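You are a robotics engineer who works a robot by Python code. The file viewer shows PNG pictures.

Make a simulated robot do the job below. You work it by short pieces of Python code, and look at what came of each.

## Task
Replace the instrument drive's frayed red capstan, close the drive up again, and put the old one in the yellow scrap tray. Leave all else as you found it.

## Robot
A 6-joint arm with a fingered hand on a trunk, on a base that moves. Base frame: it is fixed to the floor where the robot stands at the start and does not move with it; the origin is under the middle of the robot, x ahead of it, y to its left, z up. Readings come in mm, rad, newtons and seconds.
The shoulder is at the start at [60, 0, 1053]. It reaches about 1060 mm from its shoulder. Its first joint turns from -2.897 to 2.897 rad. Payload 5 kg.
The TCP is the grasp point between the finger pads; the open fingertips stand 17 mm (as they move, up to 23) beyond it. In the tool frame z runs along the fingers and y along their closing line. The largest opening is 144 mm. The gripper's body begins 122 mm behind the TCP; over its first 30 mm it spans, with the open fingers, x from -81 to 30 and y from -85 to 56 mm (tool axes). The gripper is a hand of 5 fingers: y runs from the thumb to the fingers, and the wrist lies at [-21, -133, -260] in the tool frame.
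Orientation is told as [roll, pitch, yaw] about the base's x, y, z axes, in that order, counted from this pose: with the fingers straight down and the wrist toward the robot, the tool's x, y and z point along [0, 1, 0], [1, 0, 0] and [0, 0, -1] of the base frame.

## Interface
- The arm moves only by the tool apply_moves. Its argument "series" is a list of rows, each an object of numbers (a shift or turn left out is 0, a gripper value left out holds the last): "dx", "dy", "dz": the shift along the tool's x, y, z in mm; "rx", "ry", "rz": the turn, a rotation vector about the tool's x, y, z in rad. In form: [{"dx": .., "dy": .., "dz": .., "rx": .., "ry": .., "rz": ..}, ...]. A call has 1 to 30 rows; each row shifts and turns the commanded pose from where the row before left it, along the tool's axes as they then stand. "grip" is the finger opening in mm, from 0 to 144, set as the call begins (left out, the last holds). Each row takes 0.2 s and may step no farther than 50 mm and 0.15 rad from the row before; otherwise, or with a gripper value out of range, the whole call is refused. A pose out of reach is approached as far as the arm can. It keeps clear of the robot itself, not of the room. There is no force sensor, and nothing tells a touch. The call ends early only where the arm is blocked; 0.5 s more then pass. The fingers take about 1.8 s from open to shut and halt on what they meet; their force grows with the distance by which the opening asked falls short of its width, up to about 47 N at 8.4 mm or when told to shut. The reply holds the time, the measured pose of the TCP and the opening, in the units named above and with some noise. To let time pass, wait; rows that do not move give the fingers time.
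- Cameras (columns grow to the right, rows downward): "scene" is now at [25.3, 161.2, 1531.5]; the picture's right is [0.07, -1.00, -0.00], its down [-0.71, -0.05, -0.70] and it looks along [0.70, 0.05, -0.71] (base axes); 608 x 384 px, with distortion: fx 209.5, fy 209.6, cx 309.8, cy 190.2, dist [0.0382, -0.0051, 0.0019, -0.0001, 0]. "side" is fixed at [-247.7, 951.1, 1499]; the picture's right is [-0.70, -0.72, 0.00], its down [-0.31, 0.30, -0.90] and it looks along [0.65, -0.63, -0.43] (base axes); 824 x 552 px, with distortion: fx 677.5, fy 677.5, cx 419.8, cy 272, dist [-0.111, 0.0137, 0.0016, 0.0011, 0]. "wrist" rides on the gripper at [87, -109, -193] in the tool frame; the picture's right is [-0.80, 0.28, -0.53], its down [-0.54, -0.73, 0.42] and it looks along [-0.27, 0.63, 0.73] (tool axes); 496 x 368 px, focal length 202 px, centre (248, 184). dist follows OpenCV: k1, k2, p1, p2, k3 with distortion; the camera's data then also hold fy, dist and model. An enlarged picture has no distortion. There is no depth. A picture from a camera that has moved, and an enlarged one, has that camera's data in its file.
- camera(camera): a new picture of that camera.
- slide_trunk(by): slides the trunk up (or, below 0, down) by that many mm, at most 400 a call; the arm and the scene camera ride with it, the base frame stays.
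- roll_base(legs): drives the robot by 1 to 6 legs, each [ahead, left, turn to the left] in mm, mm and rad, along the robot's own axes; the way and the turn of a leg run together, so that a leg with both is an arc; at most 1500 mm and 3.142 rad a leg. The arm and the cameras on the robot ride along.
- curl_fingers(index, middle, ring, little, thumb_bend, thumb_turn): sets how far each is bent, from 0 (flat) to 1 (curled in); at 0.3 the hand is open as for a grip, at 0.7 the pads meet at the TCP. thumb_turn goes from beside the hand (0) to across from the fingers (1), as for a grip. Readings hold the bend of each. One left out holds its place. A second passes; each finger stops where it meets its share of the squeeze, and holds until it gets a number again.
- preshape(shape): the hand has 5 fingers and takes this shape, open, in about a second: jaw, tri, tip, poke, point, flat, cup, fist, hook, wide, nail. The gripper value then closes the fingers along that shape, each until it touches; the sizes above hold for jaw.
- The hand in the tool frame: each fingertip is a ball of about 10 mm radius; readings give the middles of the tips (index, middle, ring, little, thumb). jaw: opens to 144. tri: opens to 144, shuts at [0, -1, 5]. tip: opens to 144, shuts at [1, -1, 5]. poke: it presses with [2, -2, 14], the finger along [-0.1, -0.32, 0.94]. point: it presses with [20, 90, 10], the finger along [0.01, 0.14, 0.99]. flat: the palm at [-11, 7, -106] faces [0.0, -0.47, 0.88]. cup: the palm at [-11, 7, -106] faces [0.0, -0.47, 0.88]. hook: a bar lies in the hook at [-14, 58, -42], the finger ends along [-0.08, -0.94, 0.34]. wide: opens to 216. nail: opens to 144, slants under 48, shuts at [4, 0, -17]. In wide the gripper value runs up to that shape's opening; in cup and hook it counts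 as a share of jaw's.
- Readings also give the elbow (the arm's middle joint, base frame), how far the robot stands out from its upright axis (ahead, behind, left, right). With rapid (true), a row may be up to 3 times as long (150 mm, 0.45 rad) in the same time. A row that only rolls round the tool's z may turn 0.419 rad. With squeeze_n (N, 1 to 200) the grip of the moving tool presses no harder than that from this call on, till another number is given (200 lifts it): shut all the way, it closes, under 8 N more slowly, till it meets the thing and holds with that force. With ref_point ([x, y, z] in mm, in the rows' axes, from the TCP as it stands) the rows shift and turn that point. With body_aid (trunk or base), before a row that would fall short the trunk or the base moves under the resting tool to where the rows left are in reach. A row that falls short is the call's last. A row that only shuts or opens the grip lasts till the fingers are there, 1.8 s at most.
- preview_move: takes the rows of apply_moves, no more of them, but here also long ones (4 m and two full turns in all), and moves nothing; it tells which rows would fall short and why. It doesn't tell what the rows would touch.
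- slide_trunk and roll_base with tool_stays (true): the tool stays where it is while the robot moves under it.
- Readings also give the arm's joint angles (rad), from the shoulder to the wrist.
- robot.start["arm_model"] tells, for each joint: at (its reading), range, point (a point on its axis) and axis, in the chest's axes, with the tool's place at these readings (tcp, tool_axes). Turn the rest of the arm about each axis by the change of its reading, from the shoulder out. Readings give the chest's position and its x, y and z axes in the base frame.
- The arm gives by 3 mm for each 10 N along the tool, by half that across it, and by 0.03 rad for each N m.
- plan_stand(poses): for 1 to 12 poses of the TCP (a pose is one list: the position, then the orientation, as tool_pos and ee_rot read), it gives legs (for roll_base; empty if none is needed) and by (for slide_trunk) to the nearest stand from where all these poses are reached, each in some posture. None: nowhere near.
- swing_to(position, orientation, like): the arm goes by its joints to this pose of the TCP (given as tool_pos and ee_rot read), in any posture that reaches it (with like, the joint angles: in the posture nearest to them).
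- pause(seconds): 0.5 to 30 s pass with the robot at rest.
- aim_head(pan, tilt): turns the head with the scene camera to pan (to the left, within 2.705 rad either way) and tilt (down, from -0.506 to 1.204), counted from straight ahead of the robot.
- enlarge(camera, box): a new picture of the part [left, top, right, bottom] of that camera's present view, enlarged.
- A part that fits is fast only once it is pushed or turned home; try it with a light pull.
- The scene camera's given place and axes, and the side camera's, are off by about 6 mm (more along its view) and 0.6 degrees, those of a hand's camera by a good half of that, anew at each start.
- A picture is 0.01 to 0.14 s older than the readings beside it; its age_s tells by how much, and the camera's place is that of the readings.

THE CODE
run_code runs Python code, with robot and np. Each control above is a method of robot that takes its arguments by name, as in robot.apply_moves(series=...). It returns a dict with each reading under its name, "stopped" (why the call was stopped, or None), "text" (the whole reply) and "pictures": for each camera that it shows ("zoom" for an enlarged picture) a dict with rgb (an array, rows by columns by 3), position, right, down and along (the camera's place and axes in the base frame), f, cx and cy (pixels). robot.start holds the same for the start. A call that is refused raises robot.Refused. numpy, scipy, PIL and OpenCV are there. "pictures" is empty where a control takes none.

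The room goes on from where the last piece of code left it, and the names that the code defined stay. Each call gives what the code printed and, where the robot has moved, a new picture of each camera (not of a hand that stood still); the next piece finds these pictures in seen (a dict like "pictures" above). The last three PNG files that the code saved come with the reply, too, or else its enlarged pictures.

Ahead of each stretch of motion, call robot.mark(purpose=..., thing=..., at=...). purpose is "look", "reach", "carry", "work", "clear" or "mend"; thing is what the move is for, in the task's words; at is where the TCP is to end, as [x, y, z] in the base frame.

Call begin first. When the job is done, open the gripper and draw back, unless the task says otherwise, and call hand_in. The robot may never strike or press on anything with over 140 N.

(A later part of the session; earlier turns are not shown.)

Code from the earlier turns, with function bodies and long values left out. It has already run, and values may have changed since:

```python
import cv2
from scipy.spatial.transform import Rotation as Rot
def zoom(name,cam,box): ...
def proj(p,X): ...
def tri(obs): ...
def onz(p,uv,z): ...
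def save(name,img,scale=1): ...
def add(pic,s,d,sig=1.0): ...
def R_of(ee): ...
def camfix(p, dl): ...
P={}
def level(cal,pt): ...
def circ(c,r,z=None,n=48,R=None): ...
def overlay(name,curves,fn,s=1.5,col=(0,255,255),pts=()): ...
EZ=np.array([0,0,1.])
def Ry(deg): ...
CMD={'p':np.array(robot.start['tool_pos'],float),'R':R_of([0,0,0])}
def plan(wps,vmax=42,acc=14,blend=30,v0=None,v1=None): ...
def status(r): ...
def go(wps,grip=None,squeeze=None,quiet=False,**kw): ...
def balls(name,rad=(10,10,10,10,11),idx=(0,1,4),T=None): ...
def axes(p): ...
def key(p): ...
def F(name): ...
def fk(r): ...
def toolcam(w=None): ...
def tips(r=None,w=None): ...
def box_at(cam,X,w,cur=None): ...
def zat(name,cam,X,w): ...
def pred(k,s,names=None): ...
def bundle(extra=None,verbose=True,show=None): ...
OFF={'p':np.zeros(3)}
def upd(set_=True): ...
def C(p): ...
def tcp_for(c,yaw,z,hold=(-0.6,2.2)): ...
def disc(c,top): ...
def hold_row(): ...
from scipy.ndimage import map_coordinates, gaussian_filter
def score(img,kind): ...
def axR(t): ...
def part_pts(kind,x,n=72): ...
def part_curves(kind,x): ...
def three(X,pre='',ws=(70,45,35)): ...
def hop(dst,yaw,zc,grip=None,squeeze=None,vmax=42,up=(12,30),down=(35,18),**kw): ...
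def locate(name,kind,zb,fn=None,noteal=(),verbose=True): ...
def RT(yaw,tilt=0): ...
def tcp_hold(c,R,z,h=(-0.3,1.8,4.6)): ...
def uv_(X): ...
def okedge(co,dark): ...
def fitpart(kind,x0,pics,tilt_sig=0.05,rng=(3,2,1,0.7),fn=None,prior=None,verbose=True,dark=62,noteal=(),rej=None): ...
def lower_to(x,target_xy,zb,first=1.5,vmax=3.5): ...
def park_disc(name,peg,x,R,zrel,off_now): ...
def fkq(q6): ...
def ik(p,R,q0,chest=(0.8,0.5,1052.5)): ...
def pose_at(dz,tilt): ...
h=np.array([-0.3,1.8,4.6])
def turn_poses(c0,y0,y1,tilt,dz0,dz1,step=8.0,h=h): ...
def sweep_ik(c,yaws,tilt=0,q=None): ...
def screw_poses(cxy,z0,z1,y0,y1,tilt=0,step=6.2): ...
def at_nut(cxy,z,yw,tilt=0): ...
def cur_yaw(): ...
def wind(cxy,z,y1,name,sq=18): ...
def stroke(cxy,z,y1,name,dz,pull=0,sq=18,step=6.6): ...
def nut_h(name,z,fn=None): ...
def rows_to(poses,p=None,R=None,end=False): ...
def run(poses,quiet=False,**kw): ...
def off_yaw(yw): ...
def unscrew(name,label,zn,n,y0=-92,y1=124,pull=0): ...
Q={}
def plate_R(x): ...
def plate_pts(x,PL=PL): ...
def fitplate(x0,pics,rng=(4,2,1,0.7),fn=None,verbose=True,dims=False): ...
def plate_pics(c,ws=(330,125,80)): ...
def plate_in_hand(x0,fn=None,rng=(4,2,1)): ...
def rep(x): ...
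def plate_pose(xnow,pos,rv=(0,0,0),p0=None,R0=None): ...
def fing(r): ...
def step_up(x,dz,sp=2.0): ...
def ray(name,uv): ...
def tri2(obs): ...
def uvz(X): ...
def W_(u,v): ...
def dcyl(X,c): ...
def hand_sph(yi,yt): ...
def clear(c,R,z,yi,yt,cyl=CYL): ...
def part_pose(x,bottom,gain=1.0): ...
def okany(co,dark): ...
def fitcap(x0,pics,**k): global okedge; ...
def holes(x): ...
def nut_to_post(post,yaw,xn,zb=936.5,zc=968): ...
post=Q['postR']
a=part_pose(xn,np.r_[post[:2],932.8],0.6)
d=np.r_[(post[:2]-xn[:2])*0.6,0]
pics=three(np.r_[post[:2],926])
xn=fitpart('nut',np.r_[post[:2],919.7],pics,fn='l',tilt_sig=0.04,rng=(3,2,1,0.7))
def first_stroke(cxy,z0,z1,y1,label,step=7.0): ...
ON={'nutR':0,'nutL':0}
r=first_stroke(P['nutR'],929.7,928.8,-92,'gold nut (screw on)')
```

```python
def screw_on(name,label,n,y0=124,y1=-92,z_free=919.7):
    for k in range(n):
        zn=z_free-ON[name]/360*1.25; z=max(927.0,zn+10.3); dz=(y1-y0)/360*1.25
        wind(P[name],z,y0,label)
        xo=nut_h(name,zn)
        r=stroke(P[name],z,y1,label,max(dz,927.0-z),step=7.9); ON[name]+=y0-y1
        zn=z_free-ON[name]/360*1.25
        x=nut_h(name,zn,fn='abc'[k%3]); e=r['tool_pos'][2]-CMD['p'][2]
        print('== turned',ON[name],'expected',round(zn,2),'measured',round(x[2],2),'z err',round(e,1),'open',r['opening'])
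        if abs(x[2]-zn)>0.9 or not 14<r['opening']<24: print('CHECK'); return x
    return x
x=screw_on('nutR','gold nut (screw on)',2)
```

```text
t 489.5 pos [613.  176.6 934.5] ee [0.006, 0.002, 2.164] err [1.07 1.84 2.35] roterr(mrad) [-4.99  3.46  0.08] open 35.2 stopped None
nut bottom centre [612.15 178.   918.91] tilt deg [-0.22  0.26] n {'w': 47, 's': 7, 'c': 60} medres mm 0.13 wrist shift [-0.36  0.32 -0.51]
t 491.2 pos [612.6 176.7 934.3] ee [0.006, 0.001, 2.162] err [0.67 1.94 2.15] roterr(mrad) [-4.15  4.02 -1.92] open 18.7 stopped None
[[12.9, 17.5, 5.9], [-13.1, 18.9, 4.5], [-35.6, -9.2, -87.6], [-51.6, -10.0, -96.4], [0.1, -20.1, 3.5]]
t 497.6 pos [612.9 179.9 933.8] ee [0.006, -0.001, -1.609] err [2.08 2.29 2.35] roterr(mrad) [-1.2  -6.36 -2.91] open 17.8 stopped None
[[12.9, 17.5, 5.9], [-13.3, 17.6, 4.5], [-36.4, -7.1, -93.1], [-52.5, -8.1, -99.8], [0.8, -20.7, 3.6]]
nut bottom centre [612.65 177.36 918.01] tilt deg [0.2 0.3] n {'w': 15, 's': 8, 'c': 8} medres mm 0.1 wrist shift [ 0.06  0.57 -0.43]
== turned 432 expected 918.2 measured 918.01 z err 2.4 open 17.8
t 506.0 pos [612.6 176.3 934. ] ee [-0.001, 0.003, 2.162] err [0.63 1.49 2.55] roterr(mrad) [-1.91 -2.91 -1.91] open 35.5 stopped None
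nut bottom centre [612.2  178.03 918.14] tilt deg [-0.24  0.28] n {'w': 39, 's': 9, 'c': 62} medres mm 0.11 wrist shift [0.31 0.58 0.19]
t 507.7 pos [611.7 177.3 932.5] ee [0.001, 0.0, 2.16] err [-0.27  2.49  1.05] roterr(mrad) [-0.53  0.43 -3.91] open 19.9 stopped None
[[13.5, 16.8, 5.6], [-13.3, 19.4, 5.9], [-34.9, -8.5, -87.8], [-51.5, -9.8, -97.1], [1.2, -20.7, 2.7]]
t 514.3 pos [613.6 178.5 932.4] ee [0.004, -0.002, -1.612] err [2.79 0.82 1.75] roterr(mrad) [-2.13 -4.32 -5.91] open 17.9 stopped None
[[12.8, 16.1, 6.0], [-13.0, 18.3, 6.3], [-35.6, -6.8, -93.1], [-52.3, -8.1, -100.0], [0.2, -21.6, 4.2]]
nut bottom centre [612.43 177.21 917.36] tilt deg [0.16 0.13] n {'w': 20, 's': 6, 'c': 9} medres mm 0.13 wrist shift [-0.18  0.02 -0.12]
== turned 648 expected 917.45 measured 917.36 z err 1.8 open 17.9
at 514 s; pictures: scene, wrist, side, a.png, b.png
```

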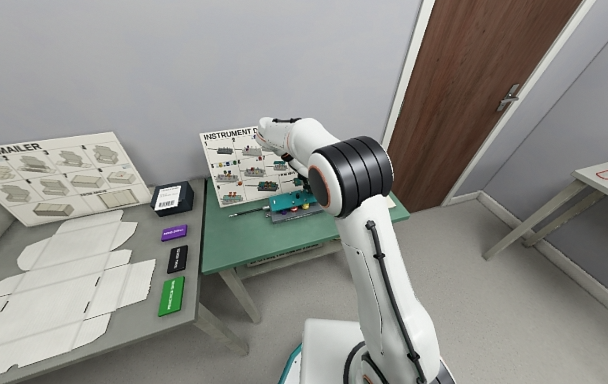

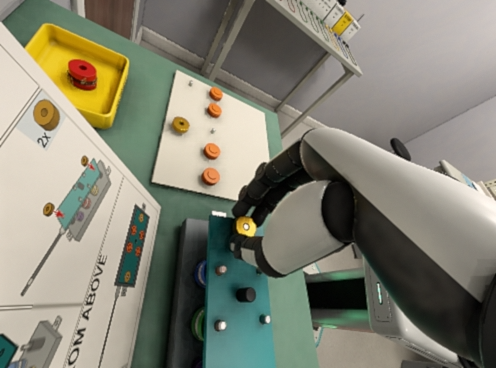

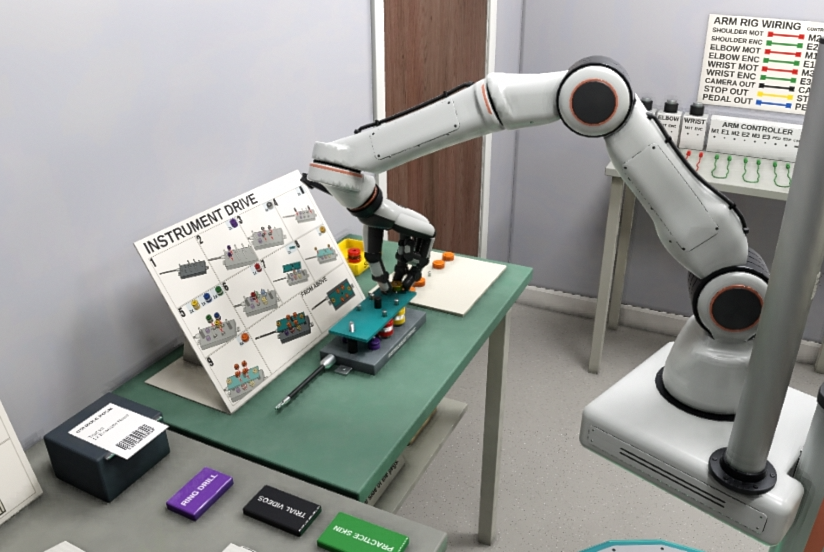

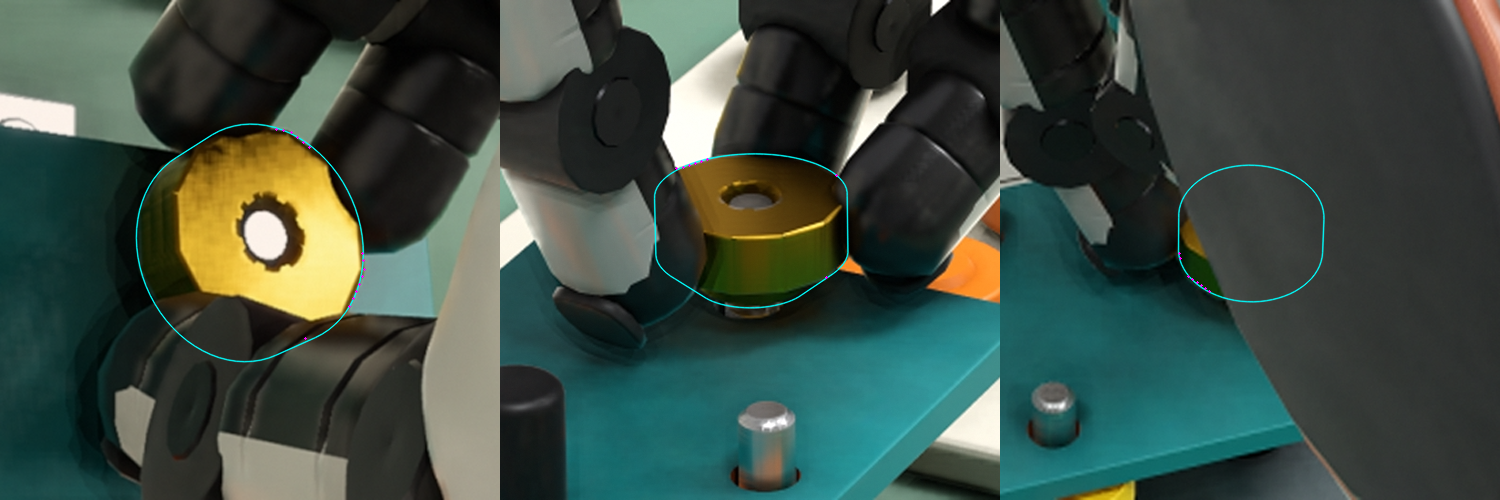

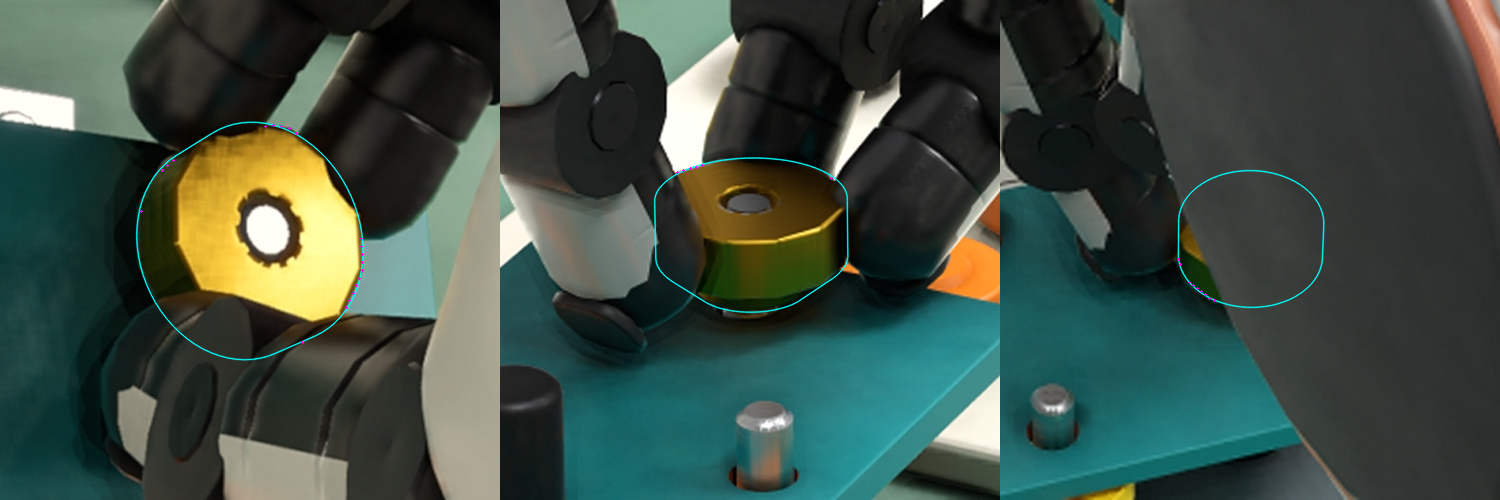

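```python
x=screw_on('nutR','gold nut (screw on)',3)
```

```text
t 522.0 pos [612.7 176.1 933.4] ee [-0.001, -0.002, 2.163] err [0.74 1.27 2.75] roterr(mrad) [ 2.24 -0.11 -0.91] open 36.7 stopped None
nut bottom centre [611.98 177.94 917.5 ] tilt deg [-0.18  0.18] n {'w': 36, 's': 8, 'c': 62} medres mm 0.11 wrist shift [0.27 0.52 0.27]
t 524.0 pos [611.6 176.2 932.4] ee [0.001, -0.004, 2.161] err [-0.36  1.37  1.75] roterr(mrad) [ 2.79  2.66 -2.91] open 19.7 stopped None
[[13.2, 17.0, 5.8], [-12.9, 18.9, 4.5], [-35.0, -8.6, -88.4], [-51.8, -9.2, -96.9], [0.8, -20.9, 3.3]]
t 530.6 pos [613.6 178.8 932.9] ee [0.001, -0.002, -1.61] err [2.71 1.12 2.95] roterr(mrad) [-2.01 -1.33 -3.91] open 17.9 stopped None
[[13.3, 16.9, 6.0], [-13.7, 18.6, 6.3], [-35.7, -6.2, -93.2], [-51.6, -7.9, -100.2], [1.3, -21.7, 3.6]]
nut bottom centre [612.54 177.46 916.7 ] tilt deg [0.2  0.36] n {'w': 10, 's': 8, 'c': 9} medres mm 0.17 wrist shift [-0.52  0.63 -0.13]
== turned 864 expected 916.7 measured 916.7 z err 3.0 open 17.9
t 538.3 pos [612.4 174.8 933.2] ee [-0.001, 0.001, 2.166] err [ 0.4  -0.01  3.25] roterr(mrad) [-0.24 -1.79  2.09] open 36.9 stopped None
nut bottom centre [612.15 177.94 916.67] tilt deg [-0.23  0.31] n {'w': 48, 's': 8, 'c': 63} medres mm 0.16 wrist shift [ 0.13  0.35 -0.45]
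t 539.8 pos [611.4 176.5 930.8] ee [0.003, 0.0, 2.162] err [-0.6   1.69  0.85] roterr(mrad) [-1.65  2.09 -1.91] open 20.6 stopped None
[[12.8, 17.9, 5.3], [-12.7, 22.2, 5.0], [-35.2, -10.2, -82.8], [-51.4, -10.1, -91.9], [0.6, -20.6, 3.3]]
t 546.4 pos [614.9 178.8 931.2] ee [0.007, 0.0, -1.611] err [4.04 1.17 1.25] roterr(mrad) [-0.24 -7.4  -4.91] open 17.8 stopped None
[[12.4, 15.0, 4.7], [-11.6, 19.6, 4.5], [-35.2, -5.4, -93.0], [-51.6, -7.8, -100.2], [-1.8, -20.4, 3.3]]
nut bottom centre [612.72 177.62 915.92] tilt deg [0.07 0.3 ] n {'w': 14, 's': 9, 'c': 8} medres mm 0.1 wrist shift [ 0.18  0.48 -0.41]
== turned 1080 expected 915.95 measured 915.92 z err 1.3 open 17.8
t 554.1 pos [613.5 176.1 930.8] ee [-0.001, -0.002, 2.159] err [1.52 1.29 0.85] roterr(mrad) [ 2.24 -0.12 -4.91] open 36.5 stopped None
nut bottom centre [612.19 178.01 915.96] tilt deg [-0.21  0.27] n {'w': 20, 's': 8, 'c': 60} medres mm 0.11 wrist shift [0.49 0.72 0.41]
t 555.8 pos [613.3 175.9 930.9] ee [0.002, -0.003, 2.157] err [1.32 1.09 0.95] roterr(mrad) [ 1.4   2.93 -6.91] open 17.7 stopped None
[[13.0, 18.9, 5.5], [-13.7, 19.5, 6.2], [-34.7, -10.4, -87.7], [-50.6, -9.8, -95.8], [0.6, -20.1, 4.6]]
t 562.3 pos [613.4 181.3 932.6] ee [0.005, -0.003, -1.611] err [2.6  3.61 2.65] roterr(mrad) [-3.16 -5.29 -4.9 ] open 16.4 stopped None
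[[13.3, 17.8, 4.6], [-13.2, 18.3, 5.6], [-37.0, -6.8, -93.6], [-51.9, -8.0, -100.4], [-0.6, -19.6, 4.8]]
nut bottom centre [612.64 177.33 915.03] tilt deg [0.13 0.29] n {'w': 12, 's': 6, 'c': 8} medres mm 0.09 wrist shift [ 0.39  0.3  -0.36]
== turned 1296 expected 915.2 measured 915.03 z err 2.7 open 16.4
at 562 s; pictures: scene, wrist, side, a.png, b.png, c.png
```

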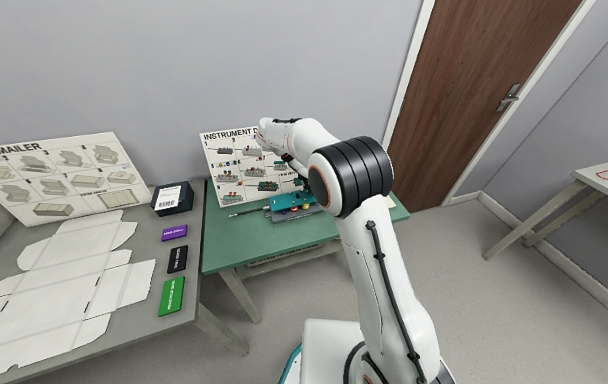

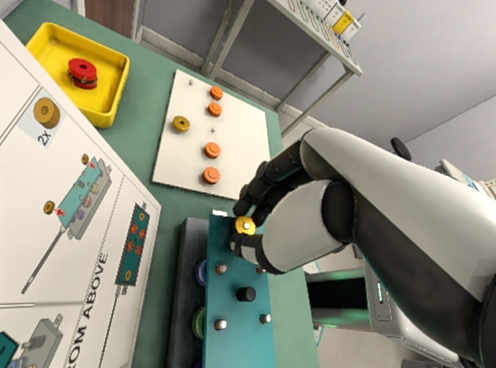

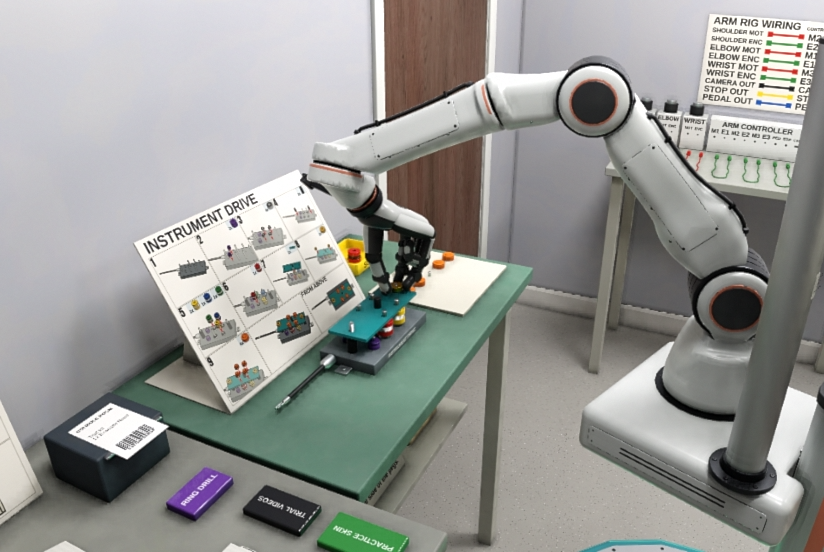

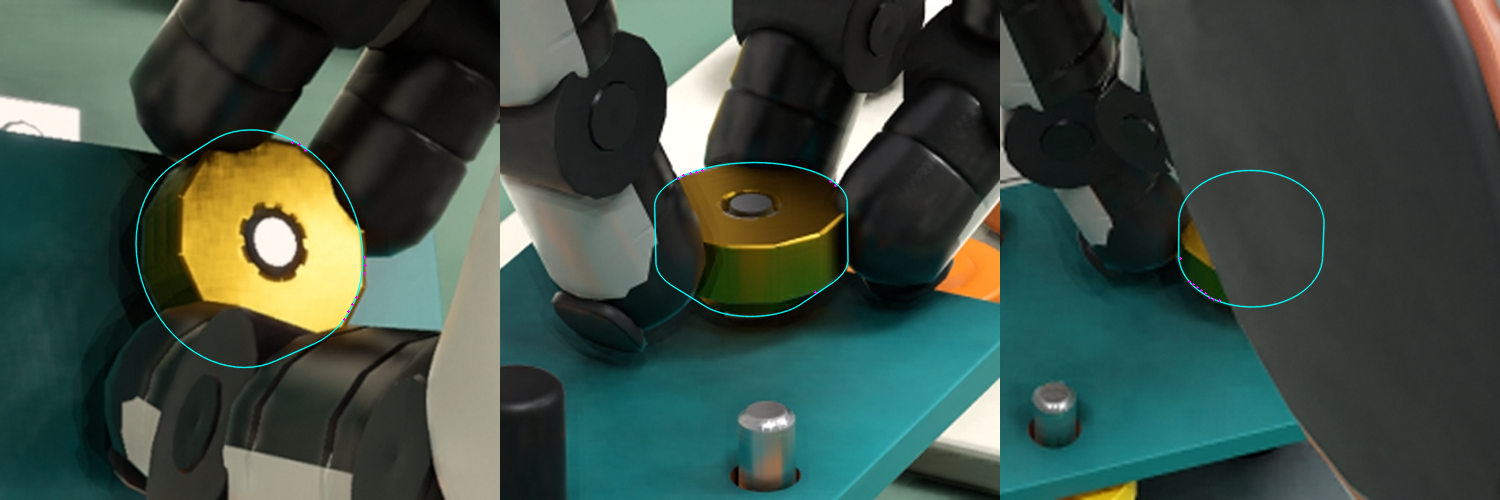

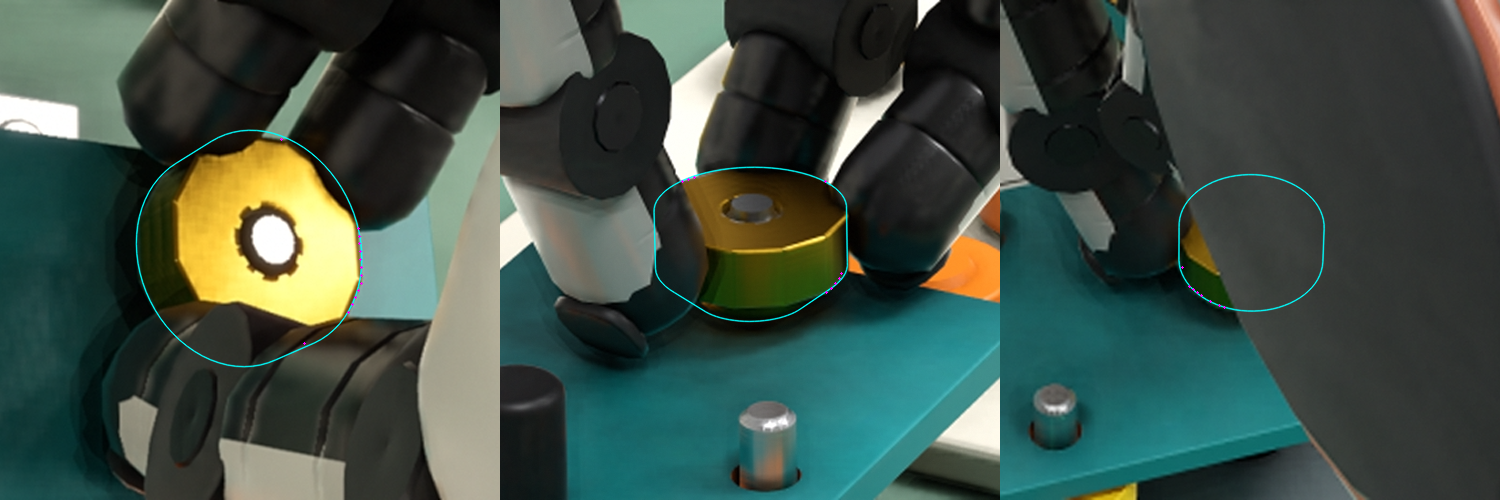

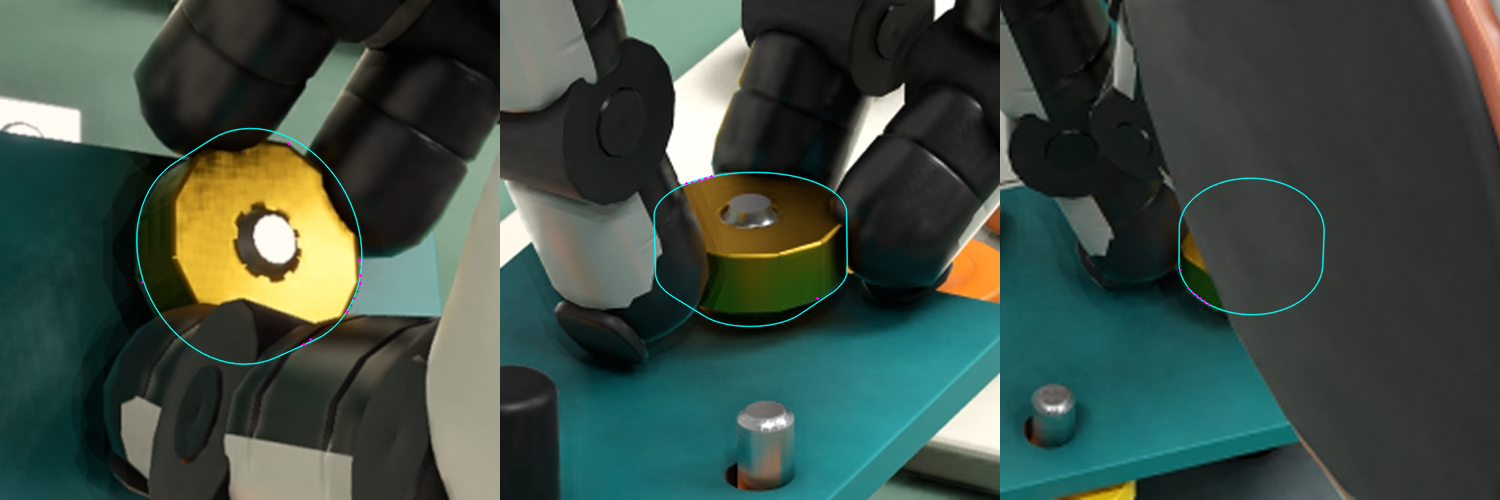

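```python
from scipy.optimize import minimize
def rectify(name,c,z,w=20,n=400):
    p=F(name); g=np.linspace(-w,w,n); A,B=np.meshgrid(g,-g)
    X=np.c_[c[0]+A.ravel(),c[1]+B.ravel(),np.full(n*n,z)]; uv=proj(p,X)-0.5
    return cv2.remap(p['rgb'],uv[:,0].reshape(n,n).astype(np.float32),uv[:,1].reshape(n,n).astype(np.float32),cv2.INTER_CUBIC)
def nut_phase(name,zn,pic='w',fn=None):
    c=P[name][:2]; zat(pic,{'w':'wrist','s':'side','c':'scene'}[pic],np.r_[c,zn+10],{'w':45,'s':25,'c':22}[pic])
    im=rectify(pic,c,zn+13.8); f=gaussian_filter(im.astype(float),(1.2,1.2,0))
    gx=np.gradient(f,axis=1); gy=-np.gradient(f,axis=0)
    gold=((f[...,0]>1.6*f[...,2]+8)&(f[...,0]>f[...,1])).astype(float)
    t=np.linspace(-0.46,0.46,14); ap=13.75*np.cos(np.pi/12)+0.1; side=2*13.85*np.sin(np.pi/12)
    def sc(x,ret=False):
        a=np.radians(x[2]+15+30*np.arange(12))[:,None]; n=np.stack([np.cos(a),np.sin(a)],-1); tt=np.stack([-np.sin(a),np.cos(a)],-1)
        q=(x[:2]+n*(ap+x[3])+tt*(t*side)[None,:,None]).reshape(-1,2); nn=np.broadcast_to(n,(12,len(t),2)).reshape(-1,2)
        ij=lambda q:[(20-q[:,1])/40*399,(q[:,0]+20)/40*399]
        g=np.sqrt(sum((map_coordinates(gx[...,k],ij(q),order=1)*nn[:,0]+map_coordinates(gy[...,k],ij(q),order=1)*nn[:,1])**2 for k in range(3)))
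        ok=map_coordinates(gold,ij(q-nn*1.0),order=1)
        if ret: return q
        return -np.sum(np.minimum(g,12)**0.8*ok)
    best=sorted([(sc(np.array([dx,dy,ph,0])),dx,dy,ph) for dx in np.arange(-2.4,2.5,0.4) for dy in np.arange(-2.4,2.5,0.4) for ph in range(0,30,3)])[:6]
    so=min([minimize(lambda x:sc(x)+60*x[3]**2,np.r_[b[1:],0],method='Nelder-Mead',options=dict(xatol=.02,fatol=.05,initial_simplex=np.r_[b[1:],0]+np.vstack([np.zeros(4),np.diag([.2,.2,2,.1])]))) for b in best],key=lambda s:s.fun)
    x=so.x; o=im.copy()
    for k in range(12):
        a=np.radians(x[2]+30*k); q=x[:2]+14.3*np.array([np.cos(a),np.sin(a)]); q2=x[:2]+16*np.array([np.cos(a),np.sin(a)])
        cv2.line(o,(int((q[0]+20)*9.975),int((20-q[1])*9.975)),(int((q2[0]+20)*9.975),int((20-q2[1])*9.975)),(0,255,255),1,cv2.LINE_AA)
    PH.append(o); return round(x[2]%30,1),np.round(x[:2],1),round(-so.fun)
PH=[]
print([nut_phase('nutR',915.1,k) for k in 'ws'])
wind(P['nutR'],927.0,124,'gold nut (screw on)')
print([nut_phase('nutR',915.1,k) for k in 'wc'])
save('ph',np.hstack(PH[-4:]))
```

```text
[(np.float64(7.0), array([0.7, 1.6]), 696), (np.float64(1.5), array([ 0.9, -0.4]), 563)]
t 570.0 pos [612.7 176.2 932.2] ee [-0.002, -0.006, 2.16] err [0.72 1.4  2.25] roterr(mrad) [ 6.12  1.28 -3.92] open 38.6 stopped None
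[(np.float64(3.8), array([-0. , -1.3]), 1167), (np.float64(5.1), array([0.4, 0.3]), 1103)]
at 570 s; pictures: scene, wrist, side, ph.png
```

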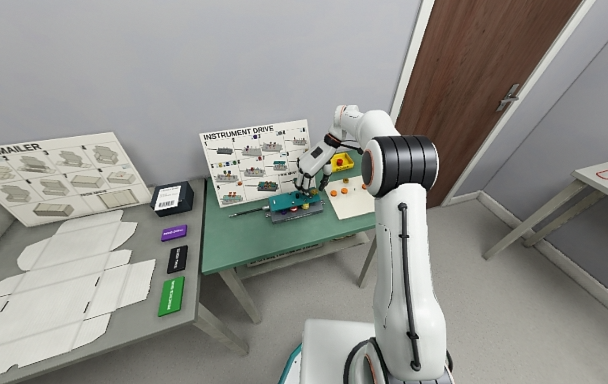

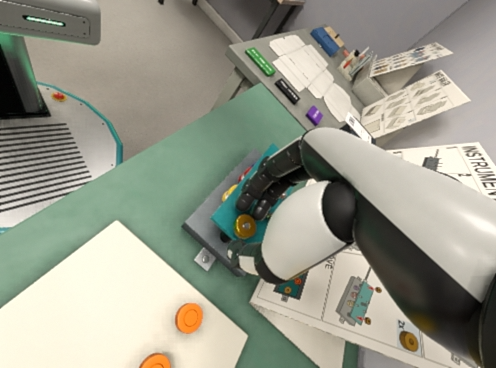

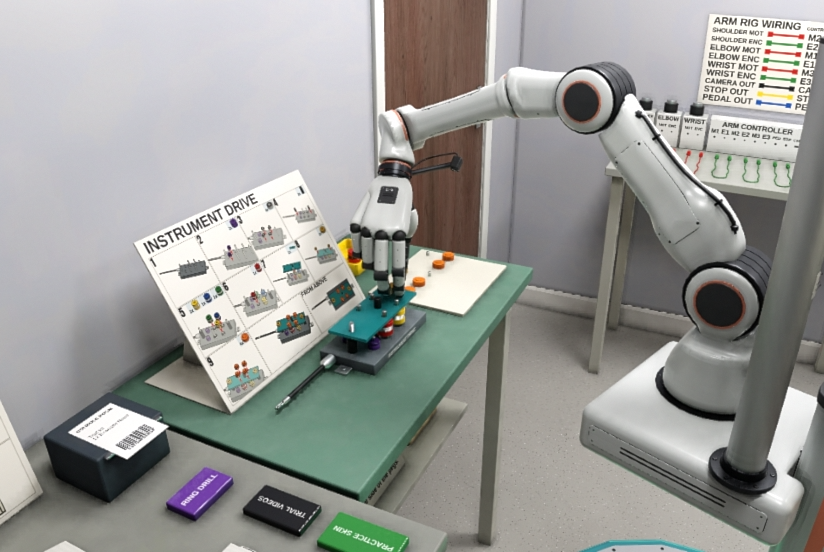

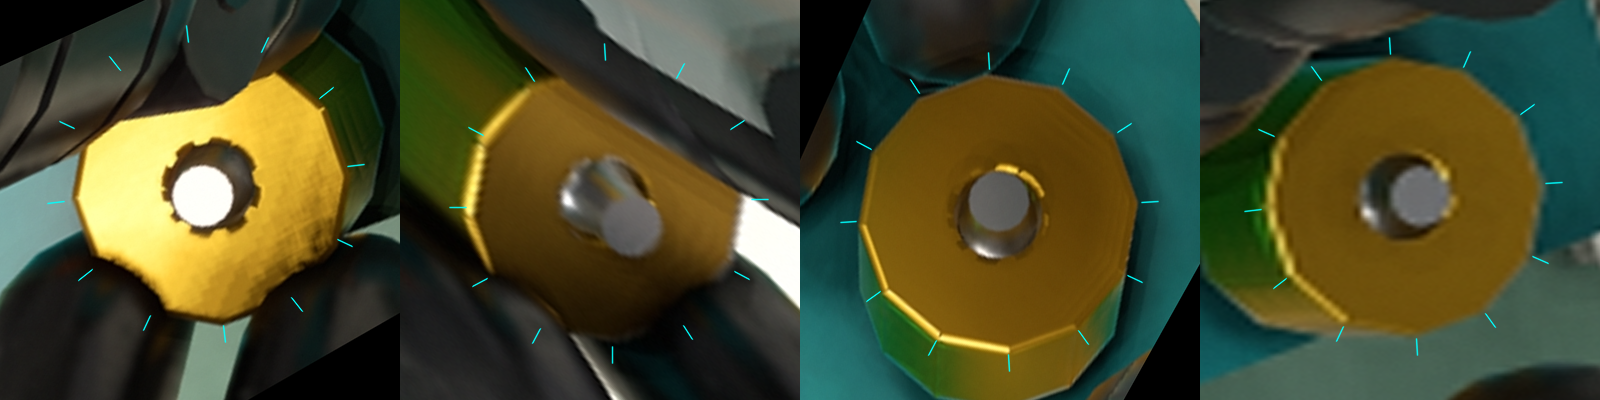

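```python
def seg(name,y1,z=927.0,step=6.6,label='gold nut (tighten)'):
    ps=screw_poses(P[name],z,z,cur_yaw(),y1,step=step)
    robot.mark(purpose='work',thing=label,at=[float(a) for a in ps[-1][0]])
    r=run(ps); print('   ',r['fingertips'][0],r['fingertips'][1],r['fingertips'][4]); return r
r=run(hold_row()*2,grip=0,squeeze_n=20); print(r['fingertips'])
p0=nut_phase('nutR',915.1,'w'); print('start',p0)
r=seg('nutR',4)
p1=[nut_phase('nutR',914.8,k) for k in 'ws']; print(p1)
x=nut_h('nutR',914.8)
save('ph',np.hstack(PH[-3:]))
```

```text
t 572.1 pos [612.4 175.8 931.1] ee [0.001, -0.004, 2.156] err [0.42 1.   1.15] roterr(mrad) [ 2.79  2.65 -7.91] open 21.1 stopped None
[[12.7, 18.2, 4.1], [-12.9, 21.3, 4.8], [-34.6, -9.5, -87.4], [-50.9, -10.2, -96.1], [-0.1, -20.8, 3.5]]
start (np.float64(5.6), array([0.9, 1.9]), 721)
t 576.6 pos [610.  179.4 931.3] ee [-0.001, 0.0, 0.061] err [0.65 2.04 1.35] roterr(mrad) [-0.98 -0.47 -8.91] open 18.9 stopped None
    [11.9, 18.2, 6.0] [-13.7, 20.3, 4.8] [-0.4, -18.6, 3.2]
[(np.float64(10.1), array([0.3, 0.4]), 690), (np.float64(5.9), array([ 0.4, -0. ]), 366)]
nut bottom centre [612.35 178.08 914.98] tilt deg [0.13 0.14] n {'w': 21, 's': 3, 'c': 6} medres mm 0.19 wrist shift [ 0.43 -0.07 -0.18]
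at 577 s; pictures: scene, wrist, side, ph.png
```

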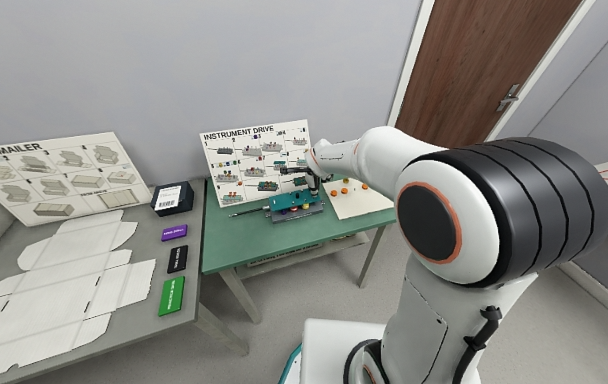

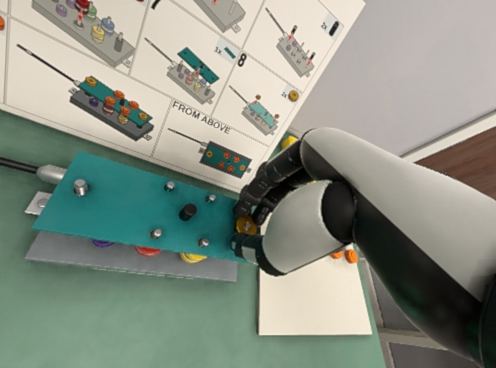

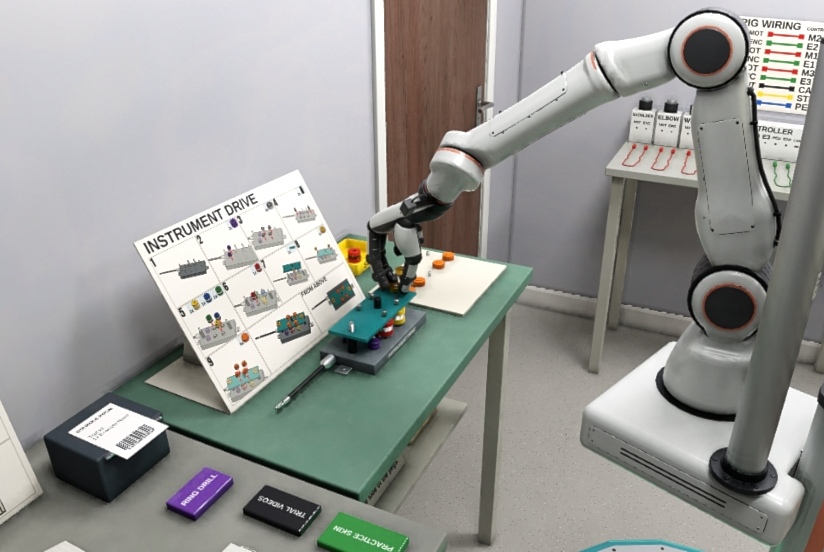

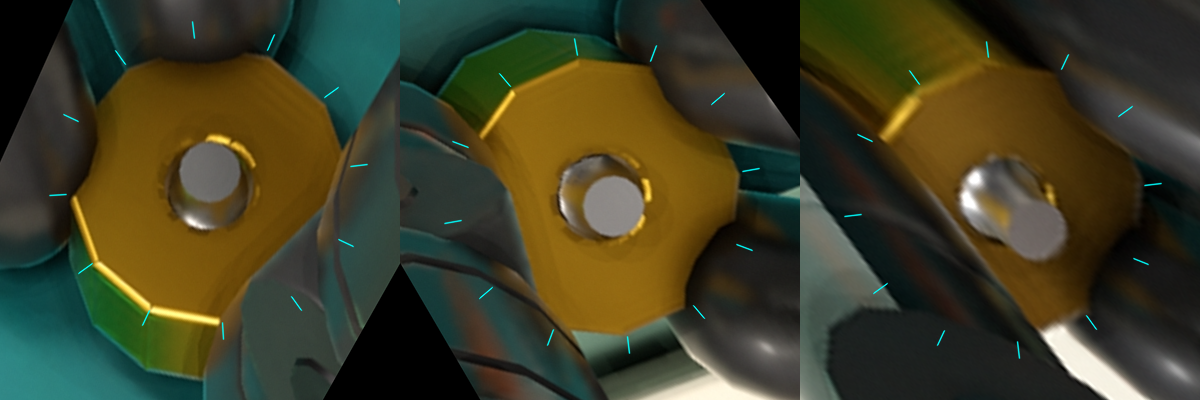

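```python
ph=10.1; PH=[]
for y in (-16,-32,-46):
    d=cur_yaw()-y; r=seg('nutR',y,step=5)
    q=nut_phase('nutR',914.7,'w'); q2=nut_phase('nutR',914.7,'s'); moved=(ph-q[0]+4)%30-4
    print('yaw',y,'hand',round(d,1),'nut',round(moved,1),q,q2); ph=q[0]
    if moved<d*0.55: break
save('ph',np.hstack(PH[-6:])); x=nut_h('nutR',914.7,fn='a')
```

```text
t 578.0 pos [610.8 180.3 932.5] ee [0.004, -0.007, -0.284] err [1.34 2.66 2.55] roterr(mrad) [ 1.92 -8.24 -4.9 ] open 17.2 stopped None
    [12.9, 15.6, 6.2] [-12.1, 20.4, 4.9] [-0.6, -19.9, 3.4]
yaw -16 hand 20.0 nut 15.5 (np.float64(24.6), array([0.1, 0.5]), 701) (np.float64(21.8), array([ 0.5, -0.1]), 226)
t 579.2 pos [611.3 180.4 932.5] ee [0.002, -0.005, -0.557] err [1.68 2.62 2.55] roterr(mrad) [-0.92 -5.7   1.09] open 17.6 stopped None
    [13.1, 16.6, 6.0] [-12.1, 20.4, 4.9] [-0.6, -19.9, 3.4]
yaw -32 hand 16.0 nut 17.2 (np.float64(7.4), array([-0.5,  0.7]), 683) (np.float64(5.1), array([-1.8,  2.2]), 130)
t 580.3 pos [611.6 181.  932.1] ee [0.003, 0.0, -0.807] err [1.78 3.13 2.15] roterr(mrad) [ 2.1  -2.56 -3.91] open 17.6 stopped None
    [13.1, 16.6, 6.0] [-12.1, 20.4, 4.9] [-0.6, -19.9, 3.4]
yaw -46 hand 14.0 nut 13.8 (np.float64(23.6), array([0.3, 0.4]), 717) (np.float64(22.2), array([ 0.2, -0.3]), 265)
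nut bottom centre [612.63 178.22 914.65] tilt deg [-0.07  0.19] n {'w': 13, 's': 14, 'c': 7} medres mm 0.11 wrist shift [-0.13 -0.04  0.02]
at 580 s; pictures: scene, wrist, side, a.png
```

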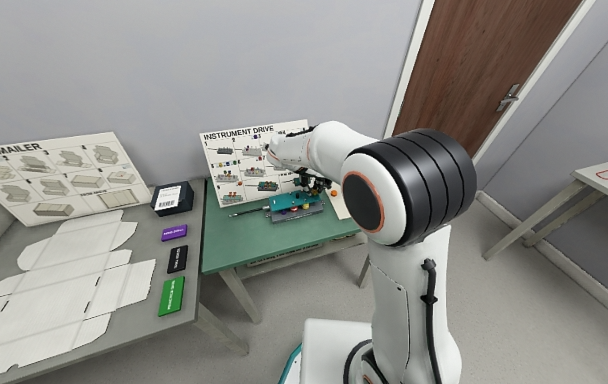

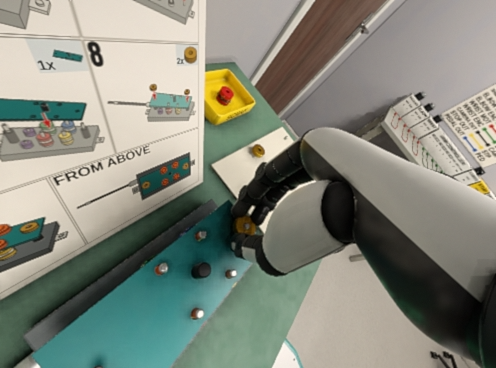

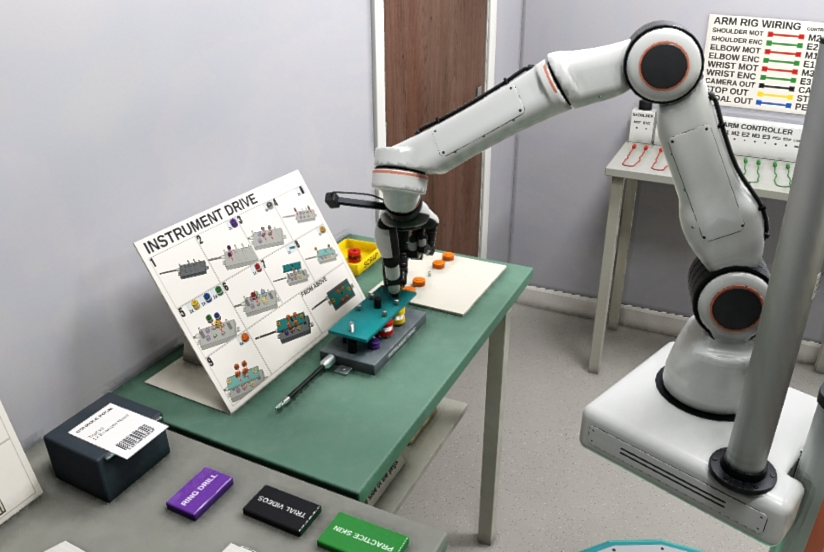

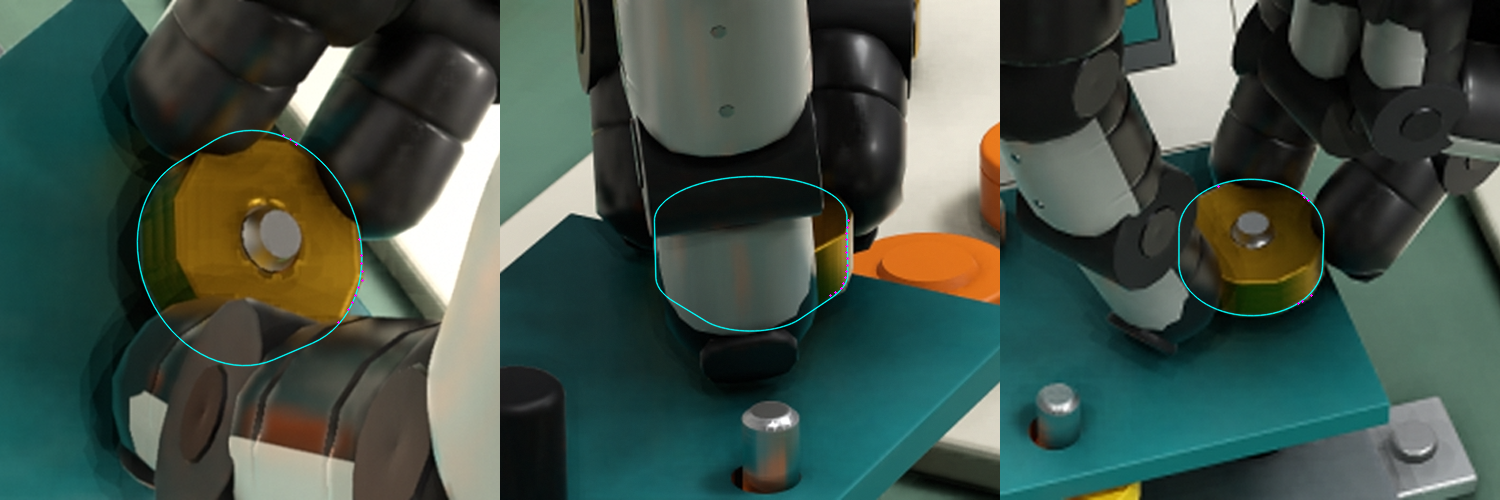

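```python
def tighten(name,ys,ph,z=927.0):
    global PH; PH=[]
    for y in ys:
        d=cur_yaw()-y; r=seg(name,y,z=z,step=5)
        q=nut_phase(name,914.7,'w'); q2=nut_phase(name,914.7,'s'); moved=(ph-q[0]+5)%30-5
        print('yaw',y,'hand',round(d,1),'nut',round(moved,1),q,q2); ph=q[0]
        if moved<d*0.55: break
    save('ph',np.hstack(PH[-6:])); return ph
ph=tighten('nutR',(-62,-77,-92),ph); x=nut_h('nutR',914.7,fn='a')
```

```text
t 581.4 pos [612.1 180.6 932. ] ee [0.006, -0.002, -1.085] err [1.99 2.76 2.05] roterr(mrad) [ 1.07 -6.64 -2.91] open 17.6 stopped None
    [13.1, 16.6, 6.0] [-12.0, 18.9, 5.5] [-0.2, -20.3, 3.9]
yaw -62 hand 16.0 nut 16.2 (np.float64(7.4), array([1.2, 0.3]), 737) (np.float64(5.0), array([ 0.4, -0.4]), 417)
t 582.5 pos [613.  180.3 931.1] ee [0.004, -0.001, -1.341] err [2.45 2.49 1.15] roterr(mrad) [-0.04 -4.52  3.09] open 18.0 stopped None
    [12.0, 16.8, 4.9] [-12.1, 20.0, 5.0] [-0.2, -20.3, 3.9]
yaw -77 hand 15.0 nut 13.8 (np.float64(23.6), array([1.2, 1. ]), 693) (np.float64(21.7), array([-0.4,  0.3]), 450)
t 583.8 pos [614.9 179.2 931.2] ee [0.004, 0.001, -1.606] err [4.04 1.56 1.25] roterr(mrad) [ 0.88 -4.43  0.08] open 18.0 stopped None
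    [12.0, 16.8, 4.9] [-12.1, 20.0, 5.0] [-0.6, -20.4, 3.4]
yaw -92 hand 15.0 nut 12.9 (np.float64(10.7), array([-0.2,  0.1]), 684) (np.float64(10.0), array([-0.2,  0.4]), 522)
nut bottom centre [612.37 177.19 914.43] tilt deg [0.19 0.24] n {'w': 14, 's': 7, 'c': 9} medres mm 0.09 wrist shift [-0.12  0.2  -0.08]
at 584 s; pictures: scene, wrist, side, a.png
```

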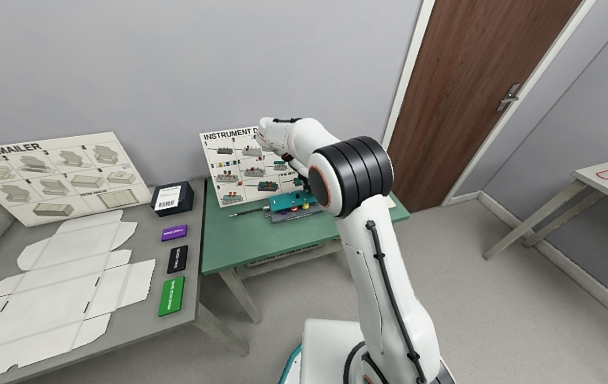

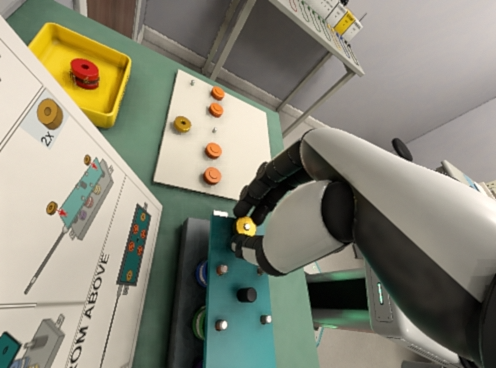

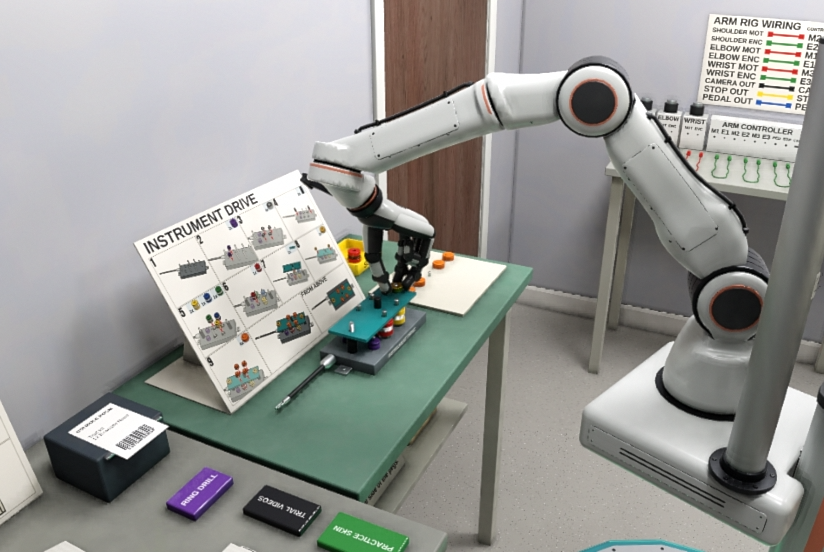

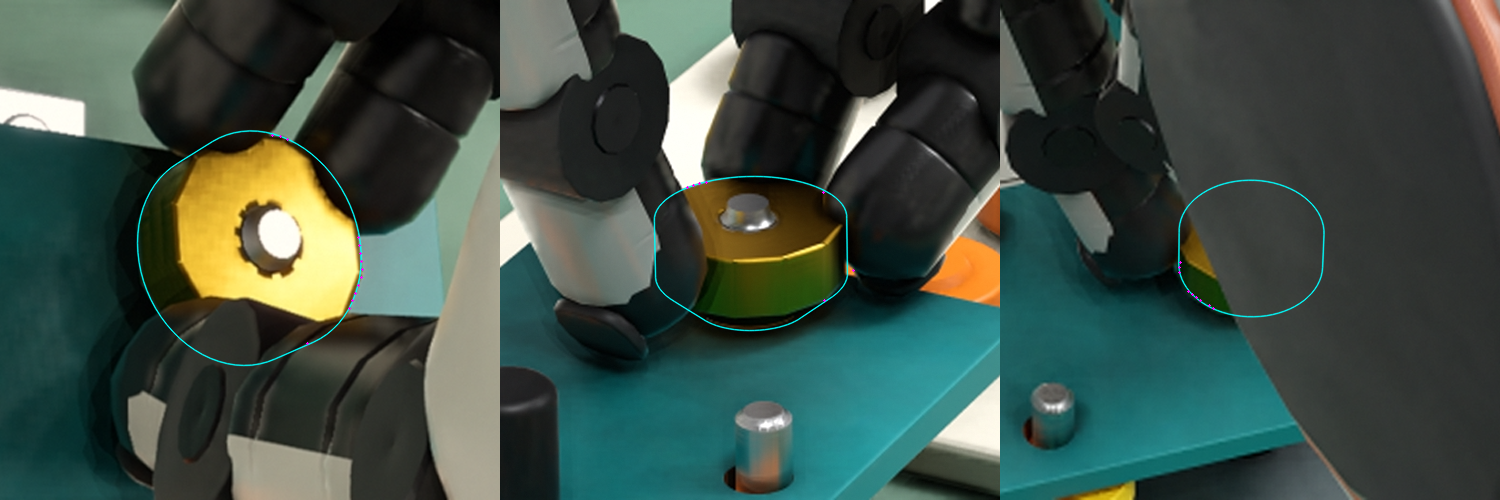

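```python
def wind_deep(name,y1,z=925.6,tilt=-5,label='gold nut (wind back to tighten)'):
    c=P[name]; robot.mark(purpose='work',thing=label,at=[float(a) for a in at_nut(c,z,y1,tilt)[0]])
    run(hold_row(),grip=36,squeeze_n=22,quiet=True)
    ps=screw_poses(c,929,929,cur_yaw(),y1,step=8.3); out=[]
    for p,R in ps:
        yw=np.degrees(np.arctan2(R[1,1],R[0,1])); w=np.clip(1-abs(y1-yw)/32,0,1)
        out.append(at_nut(c,929+(z-929)*w,yw,tilt*w))
    return run(out)
def seg(name,y1,z=927.0,step=6.6,label='gold nut (tighten)',tilt=0):
    ps=screw_poses(P[name],z,z,cur_yaw(),y1,step=step,tilt=tilt)
    robot.mark(purpose='work',thing=label,at=[float(a) for a in ps[-1][0]])
    r=run(ps); print('   ',r['fingertips'][0],r['fingertips'][1],r['fingertips'][4]); return r
def tighten(name,ys,ph,z=927.0,tilt=0,cam2='s'):
    global PH; PH=[]
    for y in ys:
        d=cur_yaw()-y; r=seg(name,y,z=z,step=5,tilt=tilt)
        q=nut_phase(name,914.6,'w'); q2=nut_phase(name,914.6,cam2); moved=(ph-q[0]+5)%30-5
        print('yaw',y,'hand',round(d,1),'nut',round(moved,1),q,q2); ph=q[0]
        if moved<d*0.4: break
    save('ph',np.hstack(PH[-6:])); return ph
wind_deep('nutR',126)
print([nut_phase('nutR',914.6,k) for k in 'wc']); x=nut_h('nutR',914.6)
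r=run(hold_row()*2,grip=0,squeeze_n=24); print(r['fingertips'])
q=[nut_phase('nutR',914.6,k) for k in 'wc']; print(q)
ph=tighten('nutR',(112,98,84),q[0][0],z=925.6,tilt=-5,cam2='c')
```

```text
t 591.5 pos [613.6 174.8 930.6] ee [-0.001, -0.085, 2.196] err [1.34 0.31 2.29] roterr(mrad) [-1.24 -1.92 -3.68] open 35.7 stopped None
[(np.float64(10.2), array([ 0.1, -0.1]), 1152), (np.float64(8.5), array([0.3, 0.2]), 965)]
nut bottom centre [612.15 177.97 914.59] tilt deg [-0.39  0.26] n {'w': 43, 's': 7, 'c': 59} medres mm 0.14 wrist shift [-0.27  0.26 -0.51]
t 593.2 pos [613.1 175.3 930.4] ee [0.004, -0.086, 2.192] err [0.84 0.81 2.09] roterr(mrad) [-3.35  2.7  -7.24] open 19.8 stopped None
[[12.7, 18.8, 5.5], [-12.1, 20.0, 5.4], [-35.4, -9.4, -88.3], [-51.0, -9.5, -96.1], [0.8, -20.8, 2.1]]
[(np.float64(10.3), array([0. , 1.1]), 704), (np.float64(11.4), array([0.3, 0.1]), 510)]
t 594.4 pos [611.2 174.  929.7] ee [0.004, -0.087, 1.953] err [-0.52 -0.41  1.37] roterr(mrad) [-1.52  3.53 -1.34] open 19.5 stopped None
    [11.3, 17.8, 5.5] [-12.1, 20.0, 5.4] [-0.9, -18.8, 3.3]
yaw 112 hand 14.0 nut 7.6 (np.float64(2.7), array([0. , 1.1]), 687) (np.float64(3.4), array([0. , 0.2]), 650)
t 595.4 pos [611.2 177.  930.8] ee [0.006, -0.086, 1.71] err [0.05 2.45 2.44] roterr(mrad) [-1.83  5.41 -0.26] open 19.3 stopped None
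    [11.3, 17.8, 5.5] [-12.1, 20.0, 5.4] [-2.9, -19.0, 2.3]
yaw 98 hand 14.0 nut 7.4 (np.float64(25.3), array([0.2, 1.3]), 702) (np.float64(23.7), array([0.2, 0.2]), 633)
t 596.5 pos [611.7 176.1 930.1] ee [0.008, -0.083, 1.466] err [1.05 1.36 1.82] roterr(mrad) [-3.17  8.7   0.89] open 19.3 stopped None
    [11.3, 17.8, 5.5] [-11.9, 19.5, 5.5] [-2.3, -18.8, 3.7]
yaw 84 hand 14.0 nut 10.9 (np.float64(14.4), array([-0.2,  0.2]), 699) (np.float64(15.3), array([0.1, 0.2]), 646)
at 596 s; pictures: scene, wrist, side
```

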